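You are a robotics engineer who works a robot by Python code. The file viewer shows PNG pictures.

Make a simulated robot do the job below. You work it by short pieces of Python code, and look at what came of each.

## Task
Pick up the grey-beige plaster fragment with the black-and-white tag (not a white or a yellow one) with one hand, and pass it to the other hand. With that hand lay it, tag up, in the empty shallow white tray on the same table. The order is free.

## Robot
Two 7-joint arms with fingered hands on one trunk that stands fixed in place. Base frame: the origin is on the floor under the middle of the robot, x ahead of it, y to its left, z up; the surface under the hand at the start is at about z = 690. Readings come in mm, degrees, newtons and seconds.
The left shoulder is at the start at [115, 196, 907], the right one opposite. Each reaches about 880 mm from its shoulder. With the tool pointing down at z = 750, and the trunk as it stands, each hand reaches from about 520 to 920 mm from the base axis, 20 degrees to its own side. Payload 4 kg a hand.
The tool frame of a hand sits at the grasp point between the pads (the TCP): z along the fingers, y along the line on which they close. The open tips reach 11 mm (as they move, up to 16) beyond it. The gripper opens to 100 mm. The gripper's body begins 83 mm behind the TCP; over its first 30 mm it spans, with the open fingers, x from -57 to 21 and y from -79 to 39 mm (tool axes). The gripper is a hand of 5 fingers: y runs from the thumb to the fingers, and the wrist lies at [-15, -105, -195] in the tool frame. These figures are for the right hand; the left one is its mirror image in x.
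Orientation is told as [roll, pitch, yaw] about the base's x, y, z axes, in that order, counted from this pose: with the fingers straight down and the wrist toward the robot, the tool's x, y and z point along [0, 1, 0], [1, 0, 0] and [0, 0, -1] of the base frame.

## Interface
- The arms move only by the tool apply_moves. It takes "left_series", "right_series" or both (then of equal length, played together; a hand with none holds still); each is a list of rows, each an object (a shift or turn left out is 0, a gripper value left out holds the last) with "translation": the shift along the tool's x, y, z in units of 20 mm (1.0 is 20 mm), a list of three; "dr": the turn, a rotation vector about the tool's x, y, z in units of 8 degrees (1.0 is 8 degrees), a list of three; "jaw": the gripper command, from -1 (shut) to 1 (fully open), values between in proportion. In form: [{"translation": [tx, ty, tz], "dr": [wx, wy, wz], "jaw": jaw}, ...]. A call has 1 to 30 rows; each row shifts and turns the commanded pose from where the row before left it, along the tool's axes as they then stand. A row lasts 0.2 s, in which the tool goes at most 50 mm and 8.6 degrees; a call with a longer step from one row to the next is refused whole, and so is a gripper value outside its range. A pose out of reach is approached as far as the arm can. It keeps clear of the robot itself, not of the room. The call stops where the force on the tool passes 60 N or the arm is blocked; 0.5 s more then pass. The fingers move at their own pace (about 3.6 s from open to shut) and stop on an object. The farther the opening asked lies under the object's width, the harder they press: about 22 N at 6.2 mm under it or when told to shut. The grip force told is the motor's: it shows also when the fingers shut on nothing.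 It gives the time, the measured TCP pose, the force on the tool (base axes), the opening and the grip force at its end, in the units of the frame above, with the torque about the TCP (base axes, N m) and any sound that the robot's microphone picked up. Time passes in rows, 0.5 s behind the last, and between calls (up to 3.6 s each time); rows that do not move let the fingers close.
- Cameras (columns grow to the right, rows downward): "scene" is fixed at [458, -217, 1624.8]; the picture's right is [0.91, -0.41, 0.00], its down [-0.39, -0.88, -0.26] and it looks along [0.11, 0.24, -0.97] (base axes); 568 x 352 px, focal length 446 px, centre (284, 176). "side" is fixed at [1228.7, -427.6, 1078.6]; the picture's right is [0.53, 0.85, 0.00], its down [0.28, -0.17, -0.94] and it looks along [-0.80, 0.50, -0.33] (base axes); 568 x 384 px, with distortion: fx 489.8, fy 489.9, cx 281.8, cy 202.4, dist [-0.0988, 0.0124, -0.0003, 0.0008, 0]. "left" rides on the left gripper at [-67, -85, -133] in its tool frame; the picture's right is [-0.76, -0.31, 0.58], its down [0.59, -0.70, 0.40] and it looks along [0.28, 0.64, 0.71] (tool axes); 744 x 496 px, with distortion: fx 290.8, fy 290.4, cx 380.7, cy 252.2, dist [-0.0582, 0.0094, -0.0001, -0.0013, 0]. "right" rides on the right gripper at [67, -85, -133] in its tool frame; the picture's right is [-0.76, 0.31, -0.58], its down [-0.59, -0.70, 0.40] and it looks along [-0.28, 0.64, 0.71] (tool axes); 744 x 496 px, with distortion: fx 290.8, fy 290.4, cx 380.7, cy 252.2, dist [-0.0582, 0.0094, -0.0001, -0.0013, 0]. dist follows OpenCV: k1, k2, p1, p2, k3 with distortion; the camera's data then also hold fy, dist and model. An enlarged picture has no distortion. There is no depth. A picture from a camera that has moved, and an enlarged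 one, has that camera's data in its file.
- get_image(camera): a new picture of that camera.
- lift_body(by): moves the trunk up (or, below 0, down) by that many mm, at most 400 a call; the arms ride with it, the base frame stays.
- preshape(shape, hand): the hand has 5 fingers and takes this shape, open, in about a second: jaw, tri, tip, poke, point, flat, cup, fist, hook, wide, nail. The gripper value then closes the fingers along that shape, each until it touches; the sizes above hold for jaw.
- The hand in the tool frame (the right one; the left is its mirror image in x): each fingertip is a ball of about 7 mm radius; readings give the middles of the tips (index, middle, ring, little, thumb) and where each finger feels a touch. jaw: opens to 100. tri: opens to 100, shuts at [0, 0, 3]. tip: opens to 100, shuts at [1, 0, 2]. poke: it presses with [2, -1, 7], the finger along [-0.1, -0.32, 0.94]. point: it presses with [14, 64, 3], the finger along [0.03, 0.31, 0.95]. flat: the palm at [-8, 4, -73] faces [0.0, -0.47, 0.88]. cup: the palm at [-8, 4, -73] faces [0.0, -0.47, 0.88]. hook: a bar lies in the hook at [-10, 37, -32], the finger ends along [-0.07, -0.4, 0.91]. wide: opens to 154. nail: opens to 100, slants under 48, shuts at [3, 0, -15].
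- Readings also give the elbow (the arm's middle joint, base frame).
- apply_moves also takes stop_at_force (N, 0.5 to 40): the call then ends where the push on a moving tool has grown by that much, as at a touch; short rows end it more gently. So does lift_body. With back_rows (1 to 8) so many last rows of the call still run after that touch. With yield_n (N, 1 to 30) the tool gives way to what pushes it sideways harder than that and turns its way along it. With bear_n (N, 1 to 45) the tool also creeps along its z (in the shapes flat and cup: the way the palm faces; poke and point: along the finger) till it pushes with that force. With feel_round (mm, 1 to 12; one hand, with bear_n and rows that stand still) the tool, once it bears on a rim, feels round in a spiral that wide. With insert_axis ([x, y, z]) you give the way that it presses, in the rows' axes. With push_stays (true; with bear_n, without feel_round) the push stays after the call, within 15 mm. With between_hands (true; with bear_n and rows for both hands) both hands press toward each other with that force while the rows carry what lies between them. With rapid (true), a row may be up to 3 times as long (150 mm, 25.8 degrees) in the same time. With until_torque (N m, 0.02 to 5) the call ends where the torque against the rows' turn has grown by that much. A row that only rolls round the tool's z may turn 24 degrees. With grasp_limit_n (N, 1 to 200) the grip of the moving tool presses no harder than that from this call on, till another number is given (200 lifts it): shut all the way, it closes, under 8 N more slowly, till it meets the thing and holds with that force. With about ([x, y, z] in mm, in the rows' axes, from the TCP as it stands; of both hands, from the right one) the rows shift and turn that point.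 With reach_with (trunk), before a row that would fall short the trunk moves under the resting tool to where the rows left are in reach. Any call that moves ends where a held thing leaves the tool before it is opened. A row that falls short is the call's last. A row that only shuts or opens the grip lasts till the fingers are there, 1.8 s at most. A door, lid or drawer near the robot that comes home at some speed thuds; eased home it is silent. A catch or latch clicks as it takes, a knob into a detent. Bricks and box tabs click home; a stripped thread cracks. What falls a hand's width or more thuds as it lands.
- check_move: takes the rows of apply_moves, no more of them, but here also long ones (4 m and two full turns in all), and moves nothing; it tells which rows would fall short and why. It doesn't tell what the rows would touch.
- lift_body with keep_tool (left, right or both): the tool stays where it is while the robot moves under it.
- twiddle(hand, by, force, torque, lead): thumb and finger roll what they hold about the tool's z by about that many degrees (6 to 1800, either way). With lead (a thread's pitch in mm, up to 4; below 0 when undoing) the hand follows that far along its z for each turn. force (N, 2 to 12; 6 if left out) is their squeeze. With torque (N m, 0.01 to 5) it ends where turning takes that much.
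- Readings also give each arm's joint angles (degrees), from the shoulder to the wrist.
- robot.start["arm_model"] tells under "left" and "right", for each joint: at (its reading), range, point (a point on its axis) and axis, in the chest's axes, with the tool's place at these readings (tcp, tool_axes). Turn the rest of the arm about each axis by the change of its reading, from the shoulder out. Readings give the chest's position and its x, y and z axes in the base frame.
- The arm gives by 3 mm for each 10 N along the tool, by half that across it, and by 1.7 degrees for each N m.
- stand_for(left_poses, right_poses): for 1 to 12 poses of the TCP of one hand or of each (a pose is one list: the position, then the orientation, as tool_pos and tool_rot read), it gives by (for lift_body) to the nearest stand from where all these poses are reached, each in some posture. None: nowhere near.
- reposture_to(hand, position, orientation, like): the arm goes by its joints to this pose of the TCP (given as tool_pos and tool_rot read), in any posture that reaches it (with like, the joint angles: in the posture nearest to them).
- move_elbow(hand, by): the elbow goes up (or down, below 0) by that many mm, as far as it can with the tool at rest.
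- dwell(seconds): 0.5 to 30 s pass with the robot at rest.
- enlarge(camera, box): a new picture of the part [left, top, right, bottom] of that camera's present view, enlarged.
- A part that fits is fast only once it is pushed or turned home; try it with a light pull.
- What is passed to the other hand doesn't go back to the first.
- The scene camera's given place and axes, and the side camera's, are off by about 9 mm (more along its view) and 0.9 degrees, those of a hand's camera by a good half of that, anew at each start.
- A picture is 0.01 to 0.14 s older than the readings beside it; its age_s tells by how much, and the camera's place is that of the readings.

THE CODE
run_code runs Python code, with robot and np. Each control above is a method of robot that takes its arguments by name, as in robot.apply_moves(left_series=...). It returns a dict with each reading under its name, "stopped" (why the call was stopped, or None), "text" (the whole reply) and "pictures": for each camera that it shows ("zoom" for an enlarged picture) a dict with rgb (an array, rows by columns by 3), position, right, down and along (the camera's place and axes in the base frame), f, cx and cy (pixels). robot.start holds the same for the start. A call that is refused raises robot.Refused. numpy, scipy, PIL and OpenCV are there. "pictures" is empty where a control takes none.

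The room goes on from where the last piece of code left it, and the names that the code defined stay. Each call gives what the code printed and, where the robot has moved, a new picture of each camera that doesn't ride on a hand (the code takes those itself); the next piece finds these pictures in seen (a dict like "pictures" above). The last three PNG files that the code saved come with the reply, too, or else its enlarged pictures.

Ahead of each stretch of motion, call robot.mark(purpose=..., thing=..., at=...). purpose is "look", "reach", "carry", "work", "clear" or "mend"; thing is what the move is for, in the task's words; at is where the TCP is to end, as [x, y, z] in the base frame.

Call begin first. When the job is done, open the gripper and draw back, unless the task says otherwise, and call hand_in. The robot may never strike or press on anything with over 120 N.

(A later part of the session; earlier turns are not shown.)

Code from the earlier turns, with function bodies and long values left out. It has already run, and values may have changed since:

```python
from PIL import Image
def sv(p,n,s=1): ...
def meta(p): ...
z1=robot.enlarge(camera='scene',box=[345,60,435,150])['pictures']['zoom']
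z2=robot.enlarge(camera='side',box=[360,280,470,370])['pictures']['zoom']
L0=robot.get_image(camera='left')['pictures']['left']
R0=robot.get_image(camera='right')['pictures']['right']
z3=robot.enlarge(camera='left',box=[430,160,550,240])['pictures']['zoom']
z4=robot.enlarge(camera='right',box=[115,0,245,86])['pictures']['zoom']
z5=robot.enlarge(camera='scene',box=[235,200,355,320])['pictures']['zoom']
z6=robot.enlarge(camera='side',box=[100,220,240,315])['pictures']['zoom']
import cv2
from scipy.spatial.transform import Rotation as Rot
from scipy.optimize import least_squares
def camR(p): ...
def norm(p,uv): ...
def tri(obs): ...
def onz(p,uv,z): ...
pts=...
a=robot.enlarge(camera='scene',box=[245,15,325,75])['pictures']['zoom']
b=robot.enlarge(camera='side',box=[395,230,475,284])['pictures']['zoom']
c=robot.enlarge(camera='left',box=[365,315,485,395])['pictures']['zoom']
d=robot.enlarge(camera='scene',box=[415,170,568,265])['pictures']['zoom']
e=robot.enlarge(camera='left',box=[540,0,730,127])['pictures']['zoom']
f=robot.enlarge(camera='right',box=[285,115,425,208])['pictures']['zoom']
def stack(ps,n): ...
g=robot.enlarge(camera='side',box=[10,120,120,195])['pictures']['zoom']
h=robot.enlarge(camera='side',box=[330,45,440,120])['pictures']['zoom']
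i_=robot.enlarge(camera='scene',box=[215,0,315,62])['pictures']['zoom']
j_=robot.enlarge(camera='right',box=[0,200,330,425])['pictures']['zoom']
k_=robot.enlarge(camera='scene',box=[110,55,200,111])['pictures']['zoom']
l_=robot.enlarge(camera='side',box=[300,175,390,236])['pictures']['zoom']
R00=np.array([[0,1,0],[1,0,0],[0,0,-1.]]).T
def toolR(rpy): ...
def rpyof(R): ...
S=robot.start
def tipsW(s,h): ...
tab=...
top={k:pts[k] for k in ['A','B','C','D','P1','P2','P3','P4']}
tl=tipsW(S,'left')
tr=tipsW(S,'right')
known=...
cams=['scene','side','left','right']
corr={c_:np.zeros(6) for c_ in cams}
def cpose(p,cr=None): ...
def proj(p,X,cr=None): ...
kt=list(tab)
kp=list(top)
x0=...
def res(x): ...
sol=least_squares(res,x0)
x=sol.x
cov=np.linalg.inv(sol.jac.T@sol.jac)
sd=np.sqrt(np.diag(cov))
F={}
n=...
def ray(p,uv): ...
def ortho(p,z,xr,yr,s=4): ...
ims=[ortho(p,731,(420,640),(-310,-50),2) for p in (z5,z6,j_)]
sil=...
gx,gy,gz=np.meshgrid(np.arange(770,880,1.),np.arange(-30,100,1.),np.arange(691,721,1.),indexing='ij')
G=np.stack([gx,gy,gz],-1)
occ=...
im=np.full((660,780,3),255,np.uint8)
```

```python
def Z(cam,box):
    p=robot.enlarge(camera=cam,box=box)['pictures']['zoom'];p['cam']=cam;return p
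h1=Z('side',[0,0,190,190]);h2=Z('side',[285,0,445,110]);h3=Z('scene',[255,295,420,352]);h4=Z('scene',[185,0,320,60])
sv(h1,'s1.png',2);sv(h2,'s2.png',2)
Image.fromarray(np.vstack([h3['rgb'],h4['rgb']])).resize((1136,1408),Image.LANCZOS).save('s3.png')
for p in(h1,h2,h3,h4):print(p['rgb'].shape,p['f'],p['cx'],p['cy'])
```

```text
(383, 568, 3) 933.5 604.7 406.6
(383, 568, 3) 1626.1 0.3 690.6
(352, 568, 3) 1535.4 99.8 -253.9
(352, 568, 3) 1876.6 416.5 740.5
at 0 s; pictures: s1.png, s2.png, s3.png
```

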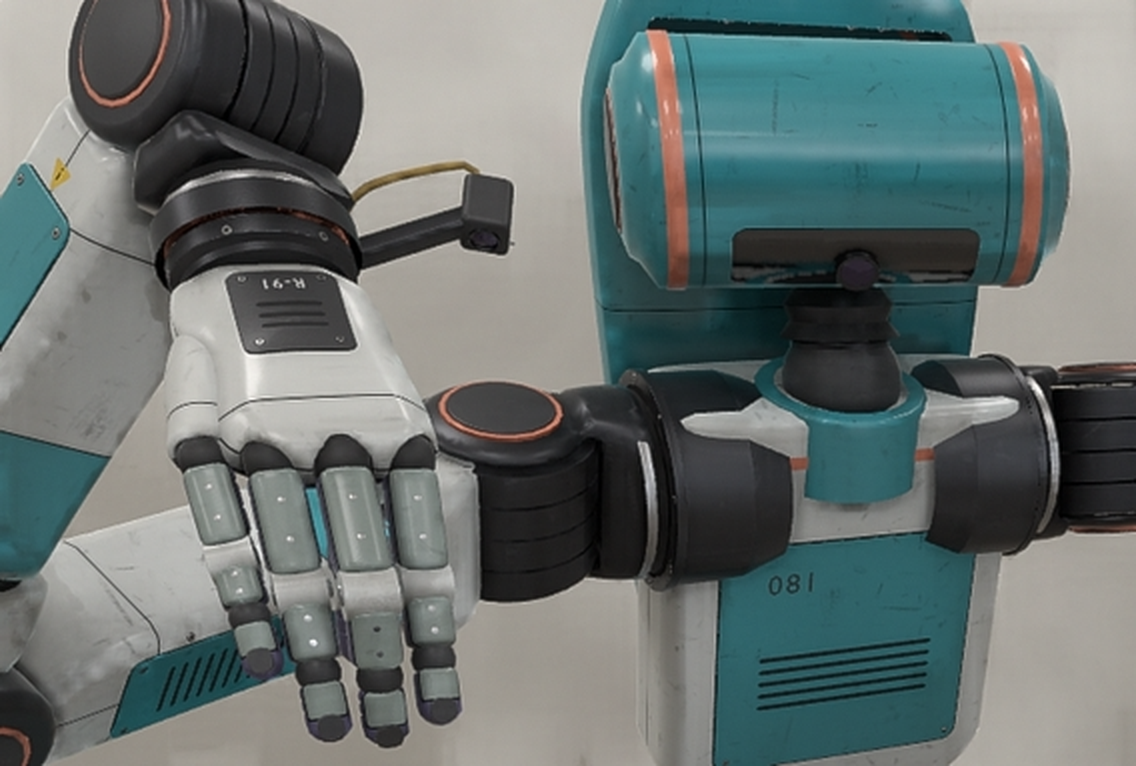

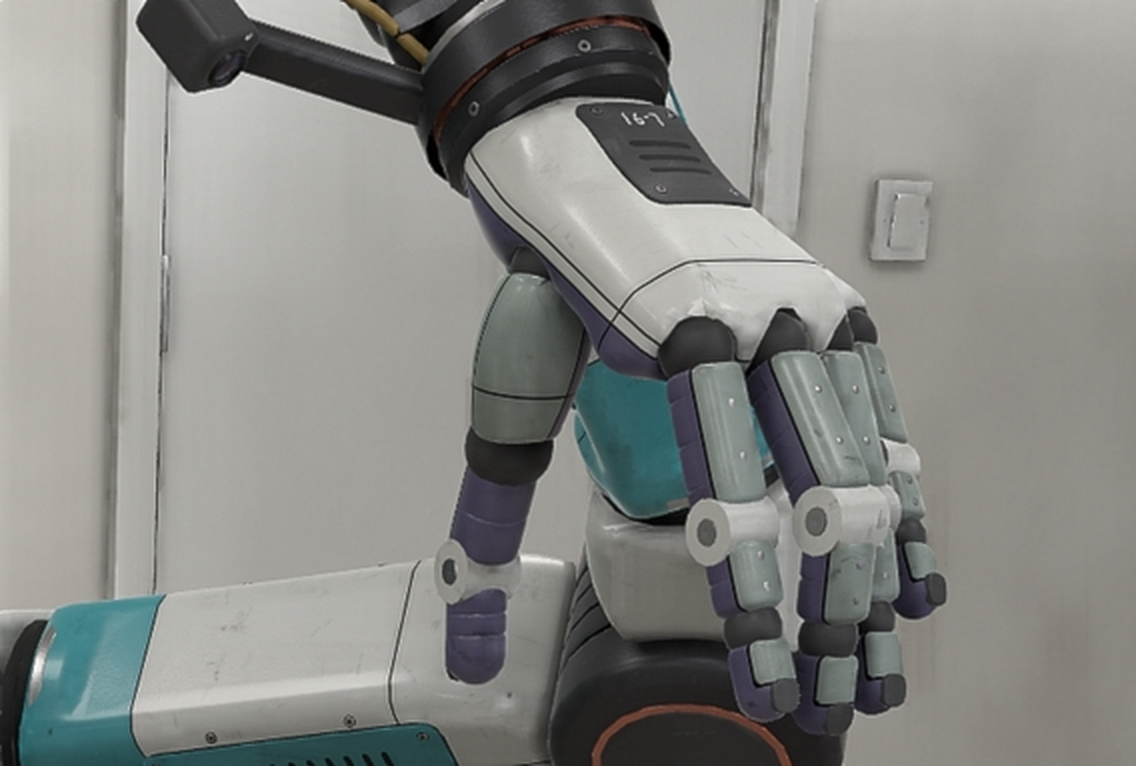

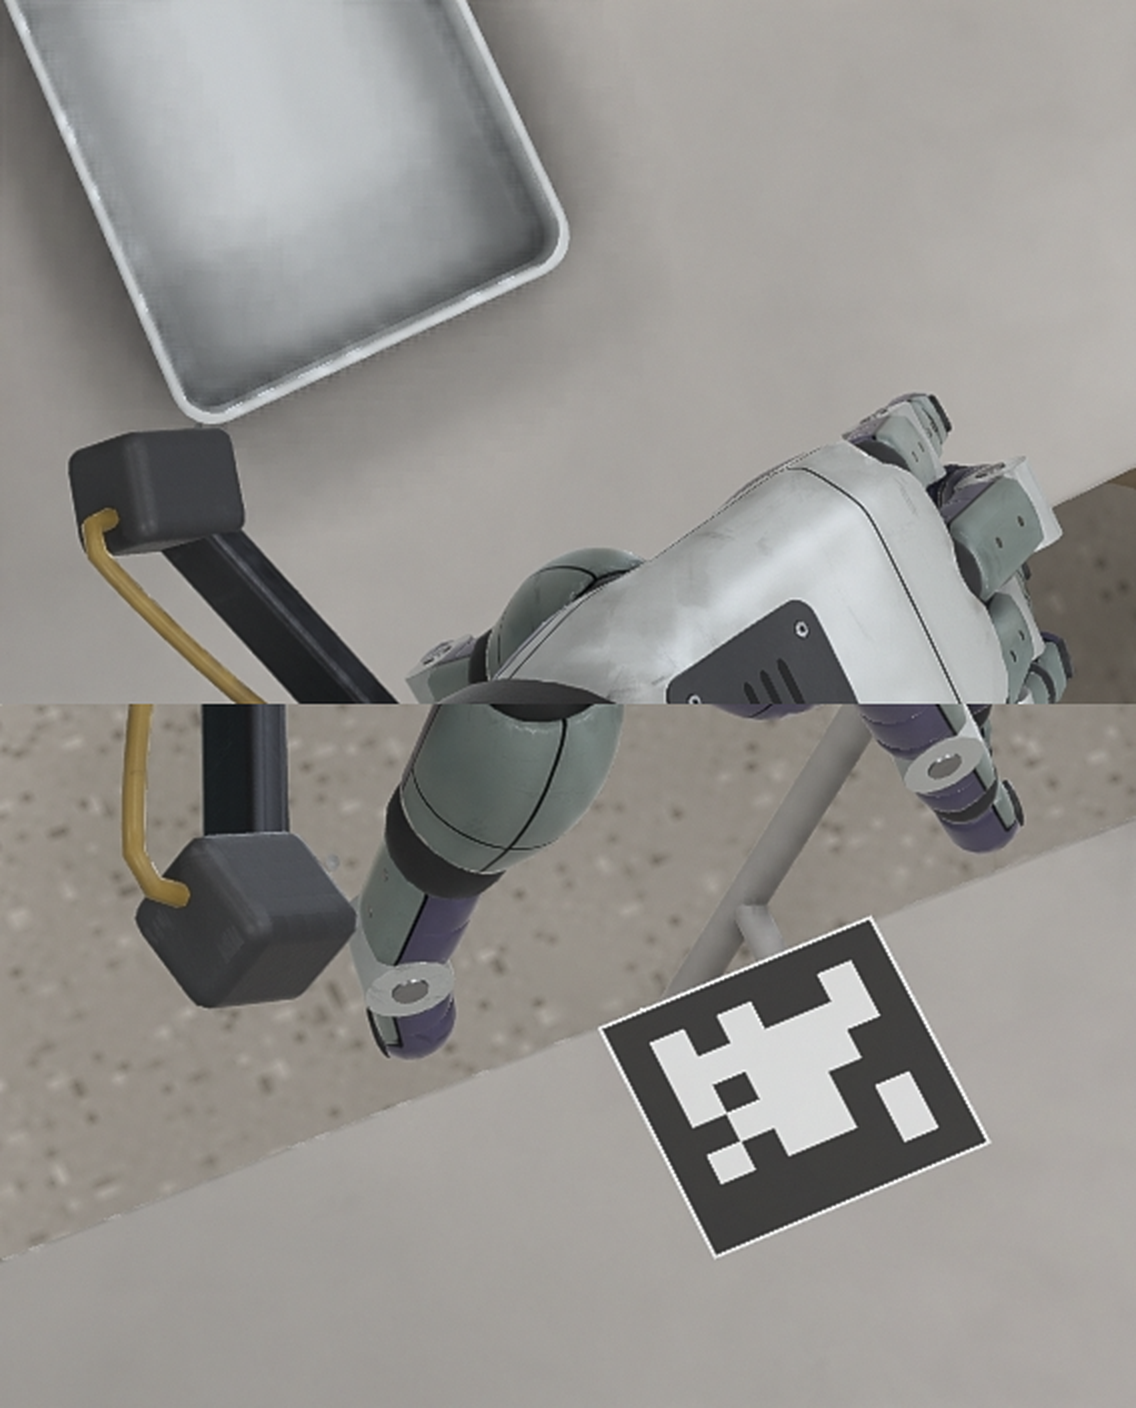

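```python
def rayT(p,uv,hand,s=S):
    o,d=ray(p,np.array(uv)/2);R=toolR(s[hand+'_tool_rot']);o=(o-s[hand+'_tool_pos'])@R;d=d@R
    if hand=='left': o=o*[-1,1,1];d=d*[-1,1,1]
    return o,d
def triR(rs):
    A=np.zeros((3,3));b=np.zeros(3)
    for o,d in rs:
        M=np.eye(3)-np.outer(d,d);A+=M;b+=M@o
    X=np.linalg.solve(A,b);return X,[round(float(np.linalg.norm(np.cross(X-o,d))),1) for o,d in rs]
J={'iM':((415,457),(699,350)),'iP':((426,578),(731,528)),'iD':((433,652),(752,626)),
'mM':((343,460),(775,342)),'mP':((371,593),(838,518)),'mD':((380,675),(828,635)),
'rM':((265,463),(823,345)),'rP':((303,592),(872,512)),'rD':((318,670),(870,618)),
'lM':((198,455),(850,330)),'lP':((230,555),(895,458)),'lD':((248,613),(905,533)),'cam':((488,210),(195,40)),'ring':((256,245),(545,85))}
HJ={}
for k,(u1,u2) in J.items(): HJ[k],r_=triR([rayT(h1,u1,'right'),rayT(h2,u2,'left')]);print(k,HJ[k],r_)
for k,(u1,u2) in {'tI':((478,570),(412,271)),'tM':((510,455),(447,136)),'tB':((530,355),(505,50)),'cam2':((195,40),(245,211))}.items():
    HJ[k],r_=triR([rayT(h2,u1,'left'),rayT(h4,u2,'left')]);print(k,HJ[k],r_)
```

```text
iM [ 12.6  30.9 -76.6] [0.2, 0.2]
iP [  9.3  42.4 -37.8] [1.2, 1.2]
iD [  7.4  50.  -15.2] [0.8, 0.8]
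mM [ -9.4  33.4 -77.9] [0.3, 0.3]
mP [ -9.9  58.1 -39.1] [0.1, 0.1]
mD [-10.5  57.6 -12.2] [0.0, 0.0]
rM [-31.4  27.4 -77.4] [0.0, 0.0]
rP [-28.5  50.9 -39.8] [0.1, 0.1]
rD [-27.9  54.  -15.2] [0.1, 0.1]
lM [-49.2  18.7 -80.4] [0.3, 0.3]
lP [-46.4  39.9 -51.4] [0.1, 0.1]
lD [-44.6  47.2 -34.2] [0.1, 0.1]
cam [  70.5  -95.6 -149.4] [1.8, 1.8]
ring [ -15.4  -61.5 -139.7] [0.7, 0.7]
tI [  3.1 -57.3 -18.4] [1.5, 1.5]
tM [  1.4 -47.1 -48.8] [0.0, 0.0]
tB [  6.3 -36.1 -73.6] [0.1, 0.1]
cam2 [  67.8  -96.4 -148.7] [1.8, 1.8]
at 0 s; pictures: none, as the robot has not moved
```

```python
from scipy.spatial import ConvexHull
from scipy.spatial.distance import cdist
hull=ConvexHull(G[occ]);HV=G[occ][hull.vertices];HE=hull.equations
def sdobj(P): return (np.atleast_2d(P)@HE[:,:3].T+HE[:,3]).max(1)
def Rx(a): return Rot.from_euler('x',a,degrees=True).as_matrix()
def Ry(a): return Rot.from_euler('y',a,degrees=True).as_matrix()
def Rz(a): return Rot.from_euler('z',a,degrees=True).as_matrix()
T0={'i':[6,55.5,0],'m':[-11,57,4],'r':[-28,57.5,0],'l':[-43,53.5,-21],'t':[0,-58,3]}
def handmodel(w,shape,hand):
    sp=[];lab=[]
    def cap(a,b,r1,r2,l):
        a=np.array(a,float);b=np.array(b,float);n=max(2,int(np.linalg.norm(b-a)/4))
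        for t in np.linspace(0,1,n): sp.append([*(a+(b-a)*t),r1+(r2-r1)*t]);lab.append(l)
    tips={}
    for f_ in 'imrl':
        M=HJ[f_+'M'];ch=np.array([HJ[f_+'P'],HJ[f_+'D'],T0[f_]])
        if shape=='tri' and f_ in 'rl':
            l1=np.linalg.norm(ch[0]-M);P=M+l1*np.array([0,-.2,.98]);D=P+24*np.array([0,-1,0]);ch=np.array([P,D,D+15*np.array([0,-.5,-.86])])
        else:
            an=np.linspace(0,50,501);ys=[(Rx(a_)@(ch[2]-M)+M)[1] for a_ in an];a_=an[np.argmin(abs(np.array(ys)-(ch[2,1]-(100-w)/2)))]
            ch=(ch-M)@Rx(a_).T+M
        cap(M,ch[0],10,9.5,f_);cap(ch[0],ch[1],9.5,7.5,f_);cap(ch[1],ch[2],7.5,7.3,f_);tips[f_]=ch[2]
    B=np.array([3,-35,-100.]);ch=np.array([HJ['tB'],HJ['tM'],HJ['tI'],T0['t']]);ch=(ch-B)@Rx(-np.degrees((100-w)/2/104)).T+B
    cap(B,ch[0],13,15,'t');cap(ch[0],ch[1],15,11,'t');cap(ch[1],ch[2],10,10,'t');cap(ch[2],ch[3],9,7.8,'t');tips['t']=ch[3]
    for f_,xx in zip('imrl',(5,-8,-22,-35)): cap(HJ[f_+'M'],[xx,-45,-120],11,18,'p')
    cap([-15,-62,-140],[-15,-75,-157],42,42,'w');cap([-15,-105,-195],[-15,-105,-196],62,62,'w')
    cap([15,-72,-145],[70,-96,-149],8,8,'c');cap([70,-96,-149],[71,-98,-153],19,19,'c')
    sp=np.array(sp)
    if hand=='left':
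        sp[:,0]*=-1;tips={k:v*[-1,1,1] for k,v in tips.items()}
    return sp,np.array(lab),tips
def place(sp,p,R): return np.c_[sp[:,:3]@R.T+p,sp[:,3]]
def gR(yaw,tilt,pitch=0): return Rz(yaw)@Ry(pitch)@Rx(tilt)@R00   # tilt<0: wrist leans to +y
def clear(A,la,B,lb):
    D=cdist(A[:,:3],B[:,:3])-A[:,3:]-B[:,3];out={}
    for x_ in set(la):
        for y_ in set(lb): out[x_+y_]=D[la==x_][:,lb==y_].min()
    return {k:round(float(v),1) for k,v in sorted(out.items(),key=lambda t:t[1])[:5]}
C0=np.array([828,32,690.4]);U=Rz(17)
ML=handmodel(72,'tri','left');MR=handmodel(68,'tri','right')
print(ML[2],MR[2])
for t1,t2,p1,p2,y1,y2 in [(45,15,0,0,17,17),(40,20,0,0,17,17),(40,15,0,0,17,17),(40,15,-4,4,17,17),(40,15,0,0,14,20),(35,20,-4,4,17,17),(45,20,0,0,17,17),(35,25,0,0,17,17)]:
    pL=C0+U@[-4,14,23];pR=C0+U@[-4,-17,24]
    A=place(ML[0],pL,gR(y1,-t1,p1));B=place(MR[0],pR,gR(y2,t2,p2))
    print(t1,t2,p1,p2,y1,y2,clear(A,ML[1],B,MR[1]),'tab',round((A[:,2]-A[:,3]).min()-690.4,1),'rl',round((B[:,2]-B[:,3])[np.isin(MR[1],['r','l'])].min()-690.4,1))
    print('   L',[gR(y1,-t1,p1)@ML[2][k]+pL for k in 'imt'],'R',[gR(y2,t2,p2)@MR[2][k]+pR for k in 'imt'])
# arm model
AM=S['arm_model']
def fk(hand,q,s):
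    m=AM[hand];R=np.eye(3);t=np.zeros(3);P=[]
    for k in range(7):
        ax=np.array(m['axis'][k]);ax=ax/np.linalg.norm(ax);pt=np.array(m['point'][k]);P.append(R@pt+t)
        Rk=Rot.from_rotvec(ax*np.radians(q[k]-m['at'][k])).as_matrix();t=R@(pt-Rk@pt)+t;R=R@Rk
    C=np.array(s['chest axes']).T;c0=np.array(s['chest position'])
    return C@(R@np.array(m['tcp'])+t)+c0,C@R@np.array(m['tool_axes']).T,np.array(P)@C.T+c0
def ik(hand,p,R,q0,s):
    rg=np.array(AM[hand]['range']);q0=np.clip(q0,rg[:,0]+.01,rg[:,1]-.01)
    def r(q):
        pp,RR,_=fk(hand,q,s);return np.r_[pp-p,Rot.from_matrix(RR@R.T).as_rotvec()*300,(q-q0)*.02]
    so=least_squares(r,q0,bounds=(rg[:,0],rg[:,1]));return so.x,np.linalg.norm(so.fun[:6]),fk(hand,so.x,s)[2][3]
print(ik('left',C0+U@[-4,14,23],gR(17,-42),np.array(S['left_joint angles']),S))
for P in ([700,0,820],[750,0,820],[650,-30,820]):
    print(P,ik('left',np.array(P)+U@[-4,14,23],gR(17,-42),np.array(S['left_joint angles']),S),ik('right',np.array(P)+U@[-4,-17,23],gR(17,20),np.array(S['right_joint angles']),S))
print(ik('right',np.array([510,-190,717]),gR(72,20),np.array(S['right_joint angles']),S))
```

```text
{'i': array([-6. , 41.5,  3.1]), 'm': array([11. , 43. ,  6.8]), 'r': array([ 31.4, -13. , -46.8]), 'l': array([ 49.2, -20. , -58. ]), 't': array([ -0. , -44. ,   5.2])} {'i': array([ 6. , 39.5,  3.4]), 'm': array([-11. ,  40.9,   7. ]), 'r': array([-31.4, -13. , -46.8]), 'l': array([-49.2, -20. , -58. ]), 't': array([  0. , -41.9,   5.3])}
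45 15 0 0 17 17 {'ii': 3.6, 'tt': 10.5, 'mi': 15.4, 'im': 20.3, 'cc': 20.4} tab 3.1 rl 39.1
   L [array([861.7,  50.2, 715.4]), array([860.3,  59.6, 700.8]), array([779.1,  27.9, 709.8])] R [array([864.9,  32.5, 712.7]), array([870.9,  18.1, 704.8]), array([788.6,   3.6, 709.3])]
40 20 0 0 17 17 {'ii': 3.2, 'tt': 10.4, 'mi': 16.4, 'im': 19.5, 'cc': 20.6} tab 3.4 rl 35.6
   L [array([861.7,  50. , 714.8]), array([860. ,  60.7, 701.1]), array([779. ,  28.2, 709.5])] R [array([864.9,  32.6, 713.3]), array([870.6,  18.9, 704.1]), array([788.5,   4. , 709.4])]
40 15 0 0 17 17 {'ii': 3.4, 'cc': 6.3, 'tt': 10.8, 'mi': 16.3, 'im': 20.1} tab 3.4 rl 39.1
   L [array([861.7,  50. , 714.8]), array([860. ,  60.7, 701.1]), array([779. ,  28.2, 709.5])] R [array([864.9,  32.5, 712.7]), array([870.9,  18.1, 704.8]), array([788.6,   3.6, 709.3])]
40 15 -4 4 17 17 {'ii': 4.3, 'tt': 11.4, 'cc': 14.4, 'mi': 14.7, 'im': 21.4} tab 6.5 rl 37.7
   L [array([861.6,  50. , 717.7]), array([860.7,  60.9, 704.2]), array([779.4,  28.3, 706.4])] R [array([864.7,  32.4, 709.9]), array([870.1,  17.9, 702. ]), array([788.4,   3.5, 712.2])]
40 15 0 0 14 20 {'ii': -0.8, 'mi': 12.4, 'tt': 15.3, 'im': 15.8, 'cc': 16.4} tab 3.4 rl 39.1
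   L [array([862. ,  47.8, 714.8]), array([860.8,  58.6, 701.1]), array([778.2,  30.4, 709.5])] R [array([863.9,  34.3, 712.7]), array([870.6,  20.3, 704.8]), array([789.3,   1.5, 709.3])]
35 20 -4 4 17 17 {'ii': 4.2, 'tt': 11.4, 'cc': 14.4, 'mi': 15.6, 'im': 21.0} tab 6.9 rl 34.2
   L [array([861.6,  49.9, 717.2]), array([860.4,  61.9, 704.6]), array([779.3,  28.7, 706.1])] R [array([864.7,  32.6, 710.5]), array([869.8,  18.7, 701.2]), array([788.3,   4. , 712.4])]
45 20 0 0 17 17 {'ii': 3.4, 'tt': 10.0, 'mi': 15.5, 'im': 19.8, 'mm': 27.5} tab 3.1 rl 35.6
   L [array([861.7,  50.2, 715.4]), array([860.3,  59.6, 700.8]), array([779.1,  27.9, 709.8])] R [array([864.9,  32.6, 713.3]), array([870.6,  18.9, 704.1]), array([788.5,   4. , 709.4])]
35 25 0 0 17 17 {'ii': 2.9, 'tt': 10.3, 'mi': 17.3, 'im': 18.5, 'cc': 20.8} tab 3.8 rl 31.9
   L [array([861.8,  49.9, 714.3]), array([859.7,  61.7, 701.5]), array([778.9,  28.5, 709.2])] R [array([864.9,  32.7, 713.9]), array([870.3,  19.8, 703.4]), array([788.4,   4.5, 709.6])]
(array([ 79.4,  21.5, -46.2,  72.6,  43.3, -55.5,  67.2]), np.float64(0.008482292856296487), array([410.7, 300.7, 765.8]))
[700, 0, 820] (array([ 82.9,  26.8, -42.7, 105.7,  42.5, -82.4,  86. ]), np.float64(0.007705711559560666), array([408.8, 331.8, 790.4])) (array([ 90. ,  18.8, -38. ,  85.4,  57.8, -89.8,  35.6]), np.float64(0.007044233858805959), array([ 436. , -290.2,  824.1]))
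[750, 0, 820] (array([ 86.2,  23.9, -44.1,  93.7,  43.5, -76.7,  80.6]), np.float64(0.006827663916723183), array([421.2, 315.2, 804.7])) (array([ 94.3,  14.6, -38.6,  70.3,  57.3, -85.2,  27.5]), np.float64(0.011991226163500303), array([ 447.3, -265.1,  846.9]))
[650, -30, 820] (array([ 81.7,  25. , -44.1, 115.1,  39.4, -89.2,  93.3]), np.float64(0.008429661357382266), array([410.1, 321. , 781.9])) (array([ 85.6,  25.5, -35.2,  99.2,  61. , -94. ,  40.6]), np.float64(0.004203285651148216), array([ 416.5, -329.2,  806. ]))
(array([  58.5,   41.1,  -17.3,  103.9,   95.6, -104.3,  -20.1]), np.float64(0.007506330323385251), array([ 306.3, -416. ,  723. ]))
at 0 s; pictures: none, as the robot has not moved
```

```python
from scipy.spatial.transform import Slerp
st=S
def pose(h,s=None):
    s=s or st;return np.array(s[h+'_tool_pos'],float),toolR(s[h+'_tool_rot'])
def rows_from(p,R,poses,jaws=None):
    out=[]
    for n,(p2,R2) in enumerate(poses):
        r={'translation':[float(v) for v in R.T@(p2-p)/20],'dr':[float(v) for v in Rot.from_matrix(R.T@R2).as_rotvec(degrees=True)/8]}
        if jaws is not None and jaws[n] is not None: r['jaw']=float(jaws[n])
        out.append(r);p,R=p2,R2
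    return out
def ease(t): return t*t*(3-2*t)
def bez(P,t):
    P=[np.array(q,float) for q in P]
    while len(P)>1: P=[a_*(1-t)+b_*t for a_,b_ in zip(P[:-1],P[1:])]
    return P[0]
def curve(P,R0_,R1_,n,rot=(0,1)):
    sl=Slerp([0,1],Rot.from_matrix([R0_,R1_]))
    return [(bez(P,ease(k/n)),sl(ease(float(np.clip((k/n-rot[0])/(rot[1]-rot[0]),0,1)))).as_matrix()) for k in range(1,n+1)]
def jw(w): return w/50-1
RL=gR(17,-42);pL=C0+U@[-4,16,22.5]
p,R=pose('left')
pre=pL+np.array([0,0,55])+U@[0,25,0]
path=curve([p,pre+U@[-10,40,110],pre],R,RL,14)
rows=rows_from(p,R,path+[(pL,RL)])
r=robot.check_move(left_series=rows);print(r['text']);print(r.keys())
print(pL,pre,rpyof(RL))
print(robot.stand_for(left_poses=[[*pL,*rpyof(RL)]],right_poses=[[510,-190,717,*rpyof(gR(72,18))]])['text'])
print(onz(R0,(420,490),690),onz(R0,(483,140),690),onz(R0,(495,470),710),onz(R0,(272,490),690))
```

```text
every row is in reach
left fingertips at the last pose, as now bent (base frame): [[872.0, 59.0, 717.0], [871.0, 69.0, 703.0], [868.0, 84.0, 695.0], [857.0, 107.0, 700.0], [764.0, 29.0, 711.0]]
dict_keys(['stopped', 'text', 'every row is in reach', 'left fingertips at the last pose, as now bent (base frame)', 'pictures'])
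[819.5  46.1 712.9] [812.2  70.  767.9] [-42.   0.  17.]
by: -100.0
[ 480.7 -579.   690. ] [1462.6 -566.5  690. ] [ 542.2 -698.9  710. ] [ 426.1 -391.9  690. ]
at 0 s; pictures: scene, side
```

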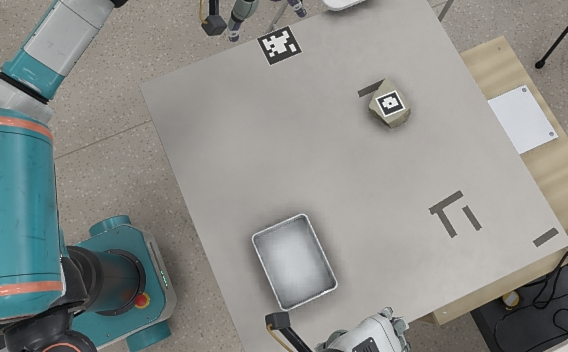

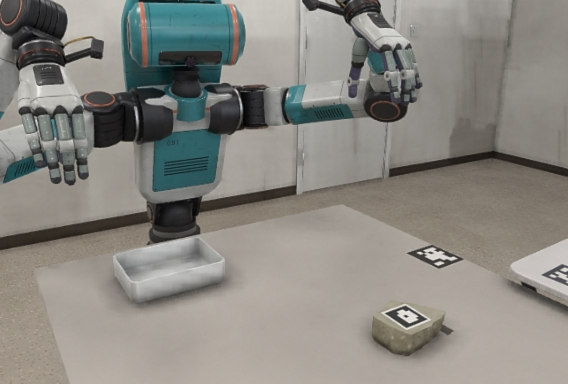

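```python
print(robot.stand_for(left_poses=[[*pL,*rpyof(RL)]])['text'])
p,R=pose('right')
for yaw in (0,50,62,72,85):
  for t2 in (15,22):
    P=np.array([512,-190,718.]);RR=gR(yaw,t2)
    r=robot.check_move(right_series=rows_from(p,R,[(np.array([700,-40,850.]),gR(17,t2)),(P+[0,0,70],RR),(P,RR)]))
    print(yaw,t2,robot.stand_for(right_poses=[[*P,*rpyof(RR)]])['text'],'|',r['text'].split('right fingertips')[0],ik('right',P,RR,np.array([70,40,-25,100,70,-100,0]),S))
```

```text
by: -100.0
0 15 by: 0.0 | every row is in reach
 (array([  41.9,   36.5,   -5.3,  137.4,   46.6, -104.8,   44. ]), np.float64(0.008772572704263381), array([ 251.9, -398.9,  664.5]))
0 22 by: 0.0 | every row is in reach
 (array([  37.8,   33.4,    1.4,  136.3,   50.2, -102. ,   42.2]), np.float64(0.008896036497536243), array([ 237. , -386.5,  647.2]))
50 15 by: 0.0 | every row is in reach
 (array([ 50.2,  44.6, -10.7, 117.2,  83.7, -94.9,  -1.9]), np.float64(0.005216530484867558), array([ 270.3, -433.9,  711.6]))
50 22 by: 0.0 | every row is in reach
 (array([ 50.3,  43.1,  -9.6, 112.7,  88. , -96.4,  -1.5]), np.float64(0.004841476641096678), array([ 273.5, -427.8,  707. ]))
62 15 by: 0.0 | every row is in reach
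 (array([ 54.2,  43. , -13.5, 111.7,  89.1, -99. , -12.8]), np.float64(0.004237308026126956), array([ 287.4, -426.2,  716.8]))
62 22 by: 0.0 | every row is in reach
 (array([  55. ,   41.4,  -13.3,  106.7,   92.8, -101.4,  -11.7]), np.float64(0.0037340387665741226), array([ 294. , -418.6,  714. ]))
72 15 by: 0.0 | every row is in reach
 (array([  57.5,   41.2,  -15.8,  107.2,   92.5, -103.5,  -21.3]), np.float64(0.0038109496570456034), array([ 302.9, -416.7,  720.4]))
72 22 by: 0.0 | every row is in reach
 (array([  58.8,   39.3,  -16.2,  102. ,   95.5, -106.6,  -19.5]), np.float64(0.0033922620928705963), array([ 311.7, -407.8,  719.1]))
85 15 by: 0.0 | every row is in reach
 (array([  61.5,   38.3,  -18.8,  101.7,   95.6, -110.1,  -31.4]), np.float64(0.0040095584048668404), array([ 323.3, -401.9,  725.3]))
85 22 by: 0.0 | every row is in reach
 (array([  63.2,   36.1,  -19.6,   96.3,   97.9, -113.7,  -29. ]), np.float64(0.003918938566650408), array([ 333.7, -391.2,  725.7]))
at 0 s; pictures: scene, side
```

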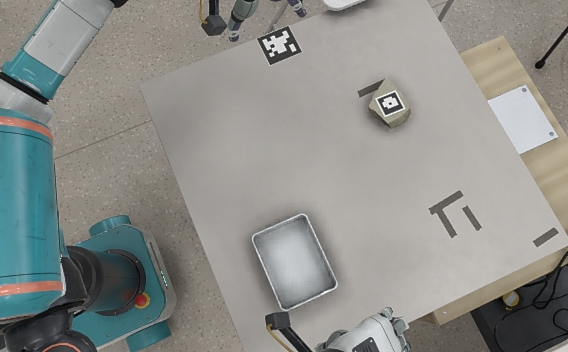

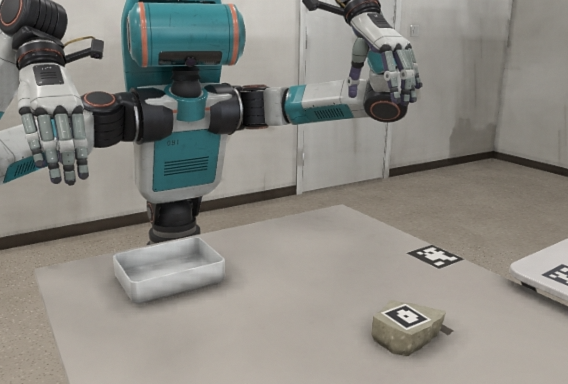

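```python
robot.mark(purpose='reach',thing='grey-beige plaster fragment with the tag',at=[float(v) for v in pL])
st=robot.preshape(shape='tri',hand='left');print(st['text'])
h2b=Z('side',[285,0,445,110]);sv(h2b,'s1.png',2)
```

```text
time: 0.9
left_tool_pos: [602.0, 155.6, 988.2]
left_tool_rot: [-0.1, 0.0, 0.0]
left_contact_force: [0.2, 0.6, 0.5]
left_wrist_torque: [-0.01, -0.01, 0.0]
left_width: 99.7
left_grasp_force: 0.0
left_shape: tri
left_fingertips: [[-7.7, 55.0, 0.1], [8.9, 57.2, 3.7], [23.1, -15.5, -35.9], [35.1, -12.8, -41.5], [-0.3, -58.8, 3.3]]
left_joint angles: [115.0, 35.5, -47.8, 99.9, 67.4, -115.2, 50.1]
left_elbow: [404.1, 377.5, 961.6]
right_tool_pos: [532.1, -326.2, 914.4]
right_tool_rot: [0.0, 0.1, -0.1]
right_contact_force: [-0.3, -0.4, -0.2]
right_wrist_torque: [0.0, -0.01, -0.02]
right_width: 99.9
right_grasp_force: 0.0
right_shape: jaw
right_fingertips: [[6.1, 55.2, 0.1], [-11.0, 57.1, 3.3], [-27.7, 56.7, 0.4], [-43.1, 52.7, -20.4], [-0.9, -58.2, 3.0]]
right_joint angles: [85.7, 60.7, -19.7, 116.8, 72.3, -112.6, 35.8]
right_elbow: [289.5, -489.9, 866.4]
trunk travel left (down, up): [-111.0, 636.0]
chest position: [96.6, -0.9, 914.0]
chest axes: [[0.9469, -0.0002, -0.3215], [0.0002, 1.0, 0.0001], [0.3215, -0.0001, 0.9469]]
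at 1 s; pictures: scene, side, s1.png
```

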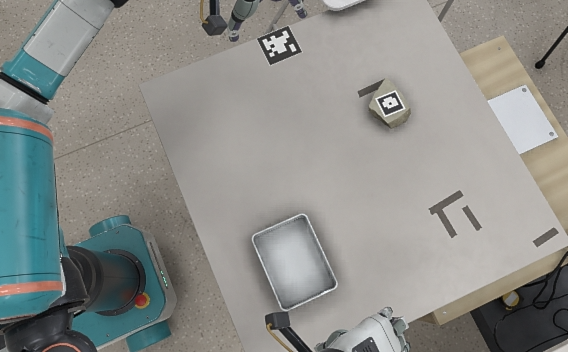

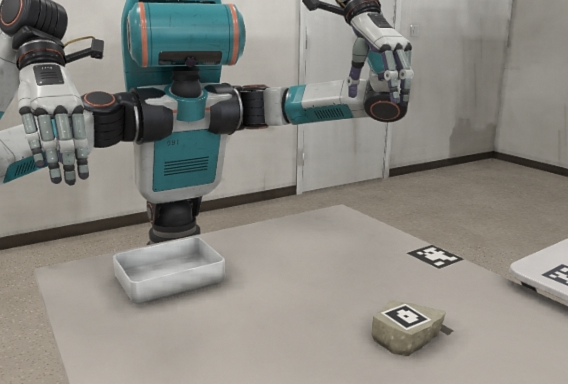

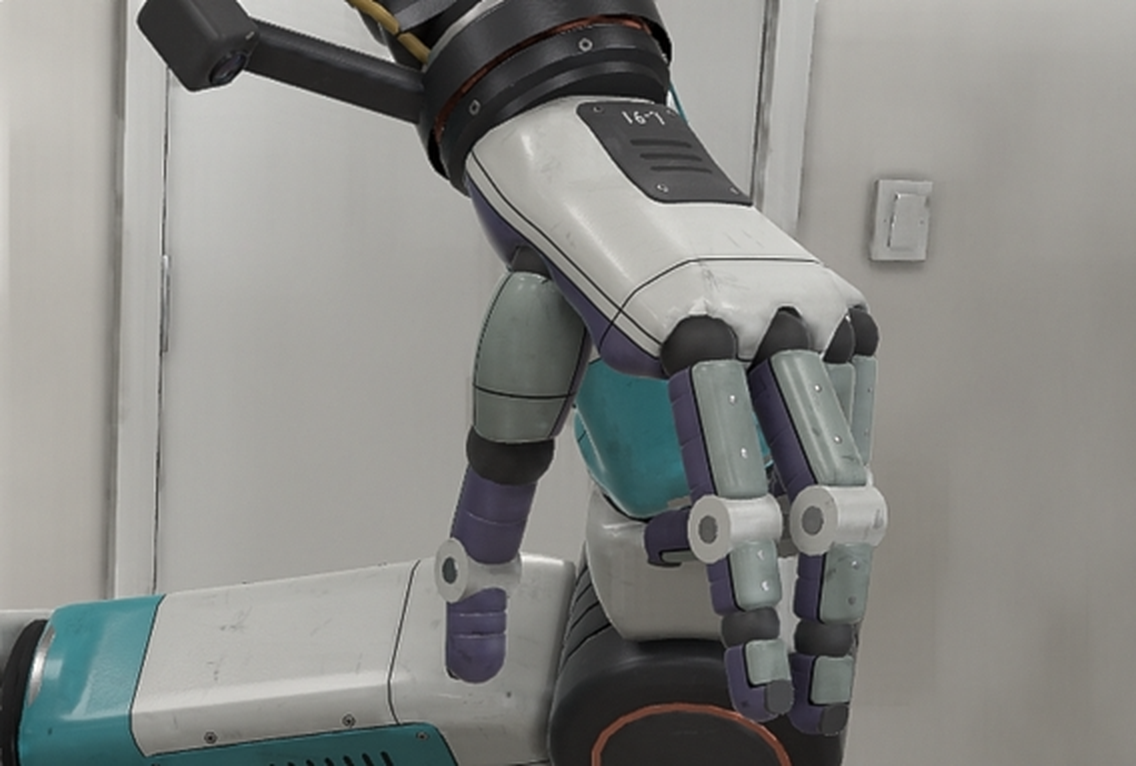

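```python
T0['i']=[7.7,55,0];T0['m']=[-8.9,57.2,3.7]
CURL={'r':[[-27,26,-33.5],[-24.5,-0.5,-31],[-23,-15.5,-36]],'l':[[-42,18,-45],[-38,1,-40],[-35,-13,-41.5]]}
def handmodel(w,hand,tips_meas=None):
    sp=[];lab=[]
    def cap(a,b,r1,r2,l):
        a=np.array(a,float);b=np.array(b,float);n=max(2,int(np.linalg.norm(b-a)/4))
        for t in np.linspace(0,1,n): sp.append([*(a+(b-a)*t),r1+(r2-r1)*t]);lab.append(l)
    tips={}
    tm=None if tips_meas is None else dict(zip('imrlt',np.array(tips_meas)*([-1,1,1] if hand=='left' else 1)))
    for f_ in 'imrl':
        M=HJ[f_+'M'];ch=np.array([HJ[f_+'P']+[1,0,0],HJ[f_+'D']+[1.5,0,0],T0[f_]])
        if f_ in 'rl': ch=np.array(CURL[f_],float)
        else:
            yt=ch[2,1]-(100-w)/2 if tm is None else tm[f_][1]
            v=ch[2]-M;a_=np.degrees(np.arctan2(v[1],v[2])-np.arcsin((yt-M[1])/np.hypot(v[1],v[2])))
            ch=(ch-M)@Rx(a_).T+M
        if tm is not None: ch[2]=tm[f_]
        cap(M,ch[0],10,9.5,f_);cap(ch[0],ch[1],9.5,7.5,f_);cap(ch[1],ch[2],7.5,7.3,f_);tips[f_]=ch[2]
    B=np.array([3,-35,-100.]);ch=np.array([HJ['tB'],HJ['tM'],HJ['tI'],T0['t']]);dy=(100-w)/2 if tm is None else tm['t'][1]+58
    ch=(ch-B)@Rx(-np.degrees(dy/104)).T+B
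    if tm is not None: ch[3]=tm['t']
    cap(B,ch[0],13,15,'t');cap(ch[0],ch[1],15,11,'t');cap(ch[1],ch[2],10,10,'t');cap(ch[2],ch[3],9,7.8,'t');tips['t']=ch[3]
    for f_,xx in zip('imrl',(5,-8,-22,-35)): cap(HJ[f_+'M'],[xx,-45,-120],11,18,'p')
    cap([-15,-62,-140],[-15,-75,-157],42,42,'w');cap([-15,-105,-195],[-15,-105,-196],62,62,'w')
    cap([15,-72,-145],[70,-96,-149],8,8,'c');cap([70,-96,-149],[71,-98,-153],19,19,'c')
    sp=np.array(sp)
    if hand=='left':
        sp[:,0]*=-1;tips={k:v*[-1,1,1] for k,v in tips.items()}
    return sp,np.array(lab),tips
def objclear(A,la): 
    d_=sdobj(A[:,:3])-A[:,3];return {str(k):round(float(d_[la==k].min()),1) for k in 'imrlt'}
RL=gR(17,-42);pL=C0+U@[-3.5,18,21]
for w in (100,92,76):
    M=handmodel(w,'left');A=place(M[0],pL,RL);print(w,objclear(A,M[1]),'table',(A[:,2]-A[:,3]).min()-690.4,[RL@M[2][k]+pL for k in 'imt'])
p,R=pose('left')
pre=pL+U@[0,25,60]
path=curve([p,pre+U@[-10,40,110],pre],R,RL,14)
robot.mark(purpose='reach',thing='grey-beige plaster fragment with the tag',at=[float(v) for v in pL])
st=robot.apply_moves(left_series=rows_from(p,R,path,[jw(94)]*14));print(st['text'])
La=robot.get_image(camera='left')['pictures']['left'];La['cam']='left';sv(La,'s1.png',1.5)
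sa=Z('side',[330,190,560,370]);sv(sa,'s2.png',2)
```

```text
100 {'i': 4.3, 'm': 5.3, 'r': 3.0, 'l': 23.0, 't': 9.2} table 4.995101749139849 [array([873.7,  58.8, 716.6]), array([872.9,  68.9, 702.7]), array([764.5,  29.3, 709.2])]
92 {'i': 0.4, 'm': 1.5, 'r': 3.0, 'l': 23.0, 't': 5.3} table 4.206193570527375 [array([870.1,  56.9, 715.7]), array([869.3,  67. , 701.9]), array([768.5,  30. , 708.6])]
76 {'i': -7.1, 'm': -5.9, 'r': 3.0, 'l': 23.0, 't': -2.2} table 3.0801384475723808 [array([862.7,  53.5, 714.5]), array([861.9,  63.7, 700.8]), array([776.4,  31.6, 707.7])]
time: 4.8
left_tool_pos: [808.6, 72.4, 772.8]
left_tool_rot: [-41.8, 0.1, 16.9]
left_contact_force: [0.8, -1.1, 0.4]
left_wrist_torque: [0.0, 0.02, 0.03]
left_width: 92.5
left_grasp_force: 0.0
left_shape: tri
left_fingertips: [[-8.3, 50.7, 1.9], [8.3, 53.7, 3.3], [22.7, -16.2, -41.6], [33.0, -16.1, -49.1], [0.2, -54.5, 3.0]]
left_joint angles: [88.6, 29.6, -54.9, 77.4, 53.1, -57.1, 71.7]
left_elbow: [415.2, 343.0, 814.4]
right_tool_pos: [532.1, -326.2, 914.4]
right_tool_rot: [0.0, 0.1, -0.1]
right_contact_force: [0.5, -0.1, -0.3]
right_wrist_torque: [-0.02, 0.01, -0.03]
right_width: 99.9
right_grasp_force: 0.0
right_shape: jaw
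right_fingertips: [[6.1, 55.2, 0.1], [-11.0, 57.1, 3.3], [-27.7, 56.7, 0.4], [-43.1, 52.7, -20.4], [-0.9, -58.2, 3.0]]
right_joint angles: [85.8, 60.6, -19.7, 116.8, 72.3, -112.7, 35.8]
right_elbow: [290.6, -488.0, 863.4]
left joints allow a turn about the tool's z of: [90.0, -80.0]
trunk travel left (down, up): [-111.0, 636.0]
chest position: [96.7, -0.9, 913.7]
chest axes: [[0.9468, -0.0002, -0.3219], [0.0002, 1.0, 0.0001], [0.3219, -0.0001, 0.9468]]
at 5 s; pictures: scene, side, s1.png, s2.png
```

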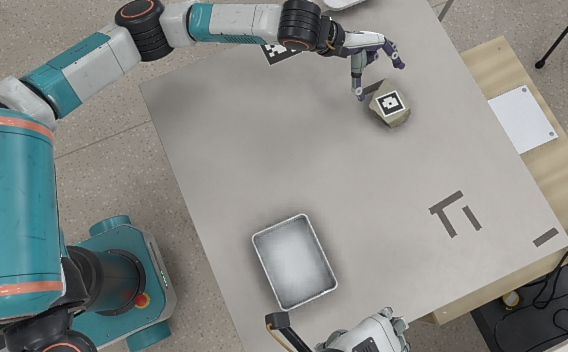

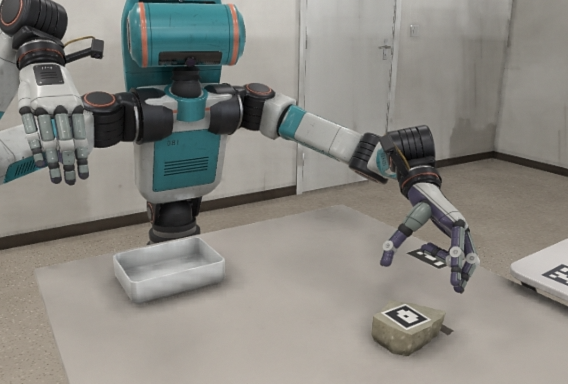

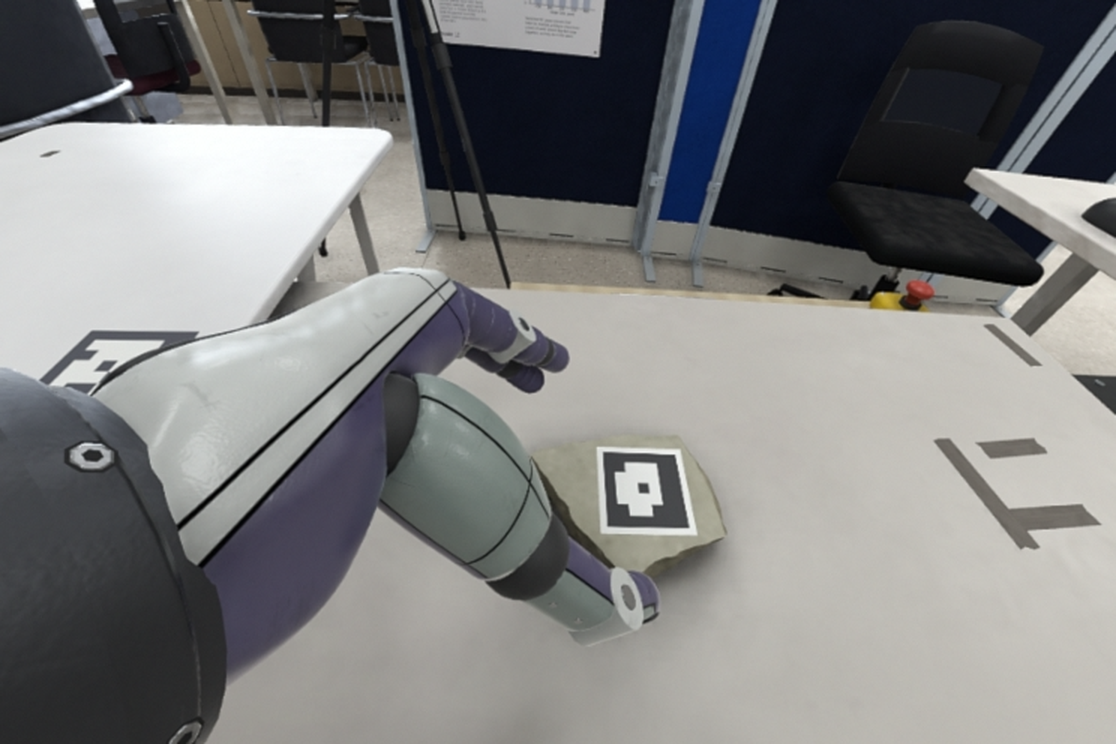

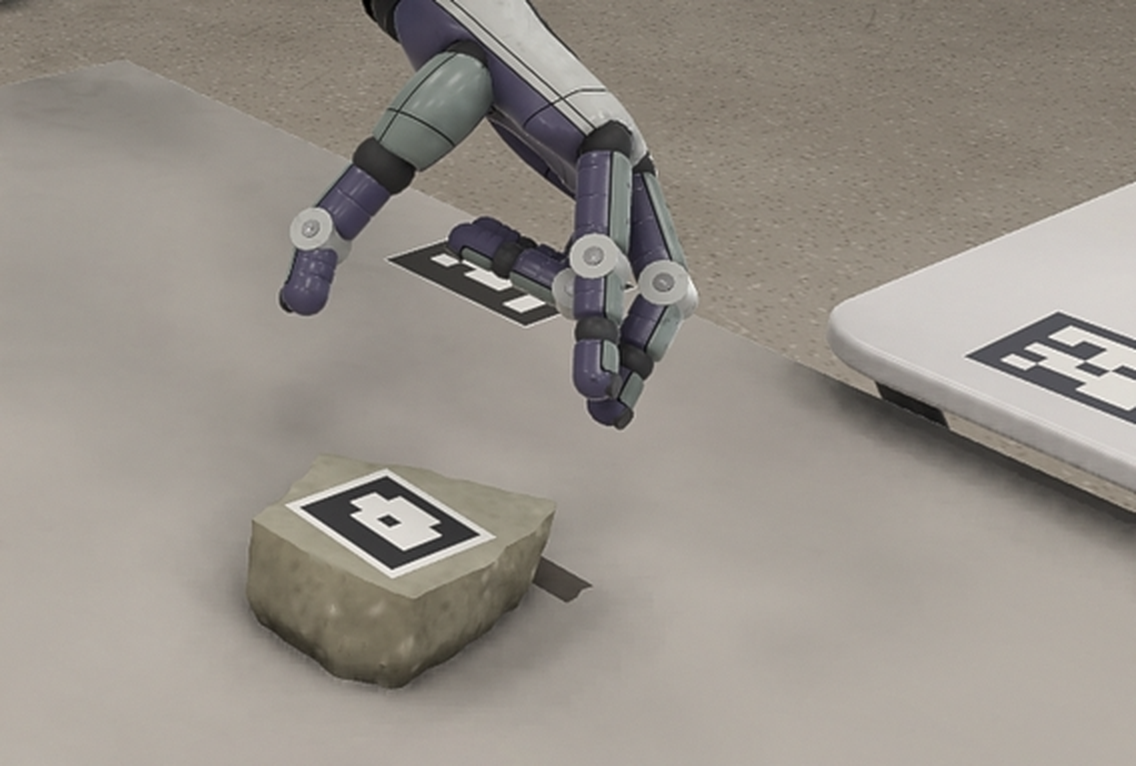

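```python
for k in 'ABCD': print(k,proj(La,F[k])*1.5,proj(sa,F[k])*2)
print(proj(sa,tipsW(st,'left'))*2, proj(La,tipsW(st,'left'))*1.5)
Lb=Z('left',[340,270,510,400]);sc=Z('scene',[340,30,430,135])
def overlay(p,spheres=(),P=(),s=1):
    im=cv2.resize(p['rgb'],None,fx=s,fy=s,interpolation=cv2.INTER_CUBIC);o,R=cpose(p)
    for q in spheres:
        uv=(proj(p,q[:3])+.5)*s;r=q[3]*p['f']/((q[:3]-o)@R[:,2])*s;cv2.circle(im,(int(uv[0]),int(uv[1])),int(r),(0,255,0),1)
    for q in P:
        uv=(proj(p,q)+.5)*s;cv2.circle(im,(int(uv[0]),int(uv[1])),3,(255,0,0),-1)
    return Image.fromarray(im)
tp=np.c_[tipsW(st,'left'),[7]*5]
overlay(Lb,tp,F.values(),1.5).save('s1.png');overlay(sc,tp,F.values(),2).save('s2.png')
```

```text
A [601.5 535.7] [386.5 468.7]
B [597.1 449.2] [496.2 536.4]
C [679.6 451.7] [392.5 578. ]
D [697.2 536.6] [285.  505.4]
[[587.  371.3]
 [605.3 395. ]
 [467.9 232. ]
 [483.2 224.7]
 [304.7 288.6]] [[555.2 366.9]
 [529.6 384.4]
 [461.5 511.2]
 [421.5 522.7]
 [631.4 605. ]]
at 5 s; pictures: s1.png, s2.png
```

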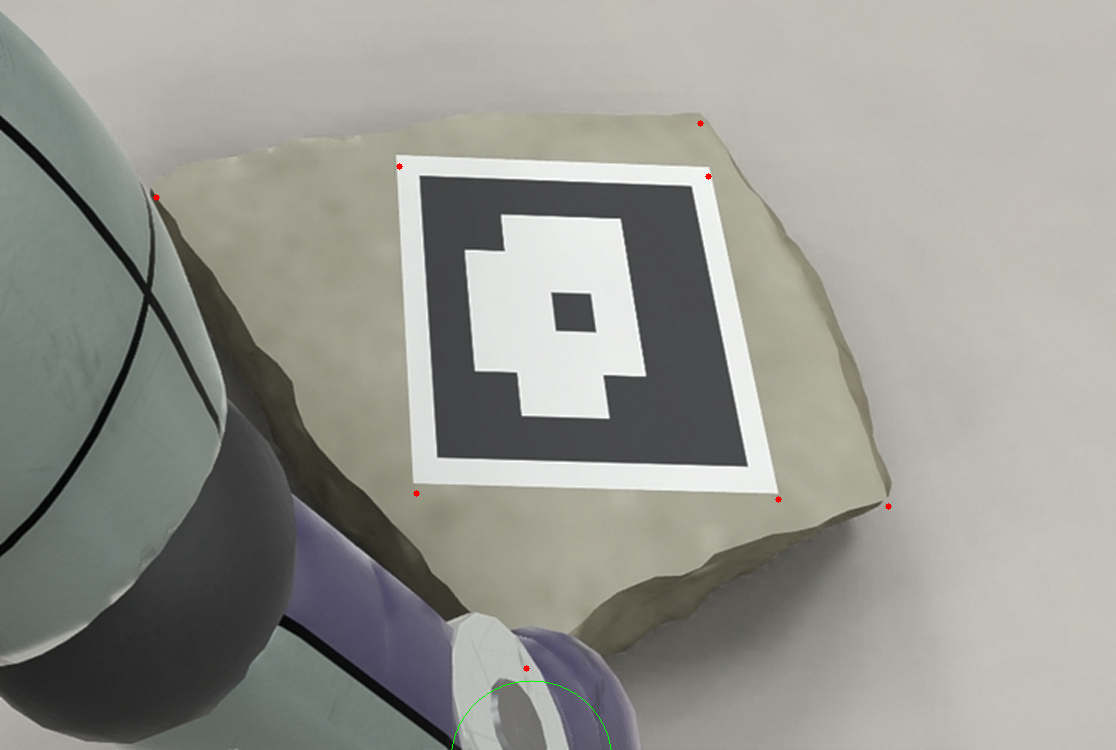

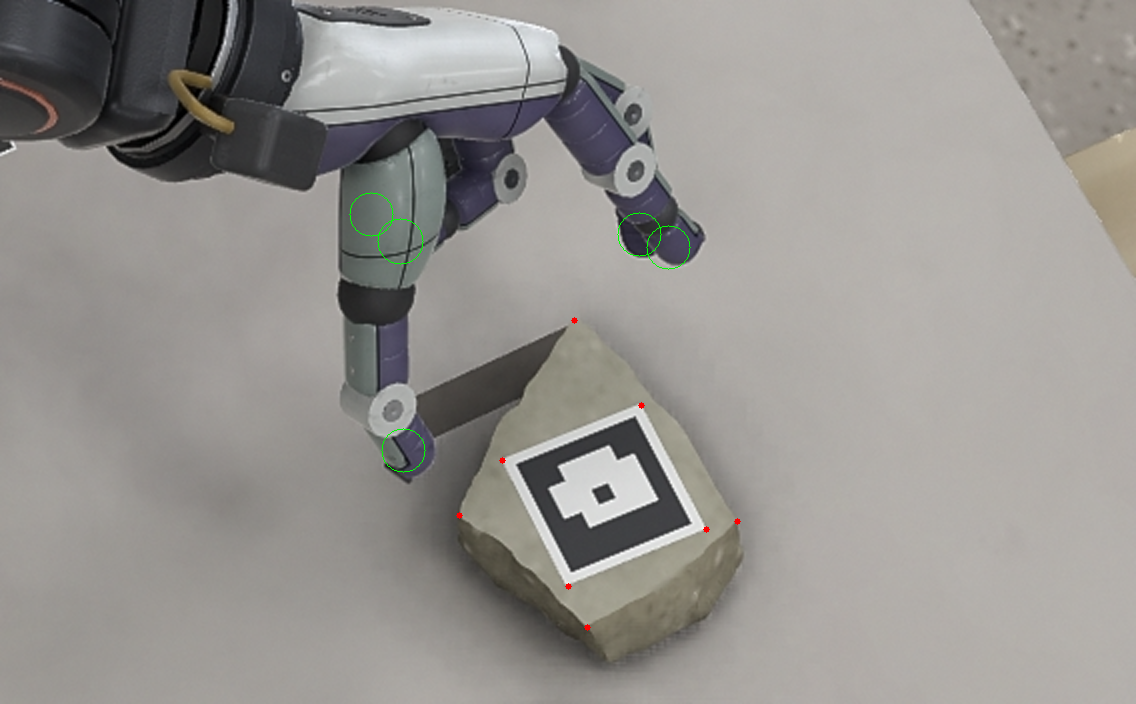

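```python
def brief(s,hs=('left','right')):
    print('stopped:',s['stopped'])
    for l in s['text'].split('\n'):
        if any(l.startswith(h) for h in hs) or not l.startswith(('left','right','chest axes','trunk')): print(l)
pL=C0+U@[-2,18,21.5]
p,R=pose('left')
path=curve([p,pL+U@[0,4,30],pL],R,RL,8)
robot.mark(purpose='reach',thing='grey-beige plaster fragment with the tag',at=[float(v) for v in pL])
st=robot.apply_moves(left_series=rows_from(p,R,path,[jw(97)]*8),stop_at_force=6);brief(st,('left',))
Lb=Z('left',[300,200,560,440]);sc=Z('scene',[345,55,430,135]);sa=Z('side',[350,260,490,365])
sv(Lb,'s1.png',1.3);sv(sc,'s2.png',1.6);sv(sa,'s3.png',1.6)
```

```text
stopped: None
time: 8.0
left_tool_pos: [823.8, 48.6, 710.3]
left_tool_rot: [-42.1, -0.1, 17.0]
left_contact_force: [0.0, -0.1, 0.3]
left_wrist_torque: [0.03, 0.01, -0.05]
left_width: 95.9
left_grasp_force: 0.1
left_shape: tri
left_fingertips: [[-7.9, 54.2, -0.2], [9.3, 54.9, 3.5], [22.7, -16.2, -41.6], [33.0, -16.1, -49.1], [-0.6, -55.7, 3.5]]
left_joint angles: [84.0, 25.2, -56.0, 72.0, 48.4, -50.6, 71.6]
left_elbow: [413.3, 316.3, 786.3]
left joints allow a turn about the tool's z of: [30.0, -70.0]
chest position: [96.8, -0.9, 913.7]
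at 8 s; pictures: scene, side, s1.png, s2.png, s3.png
```

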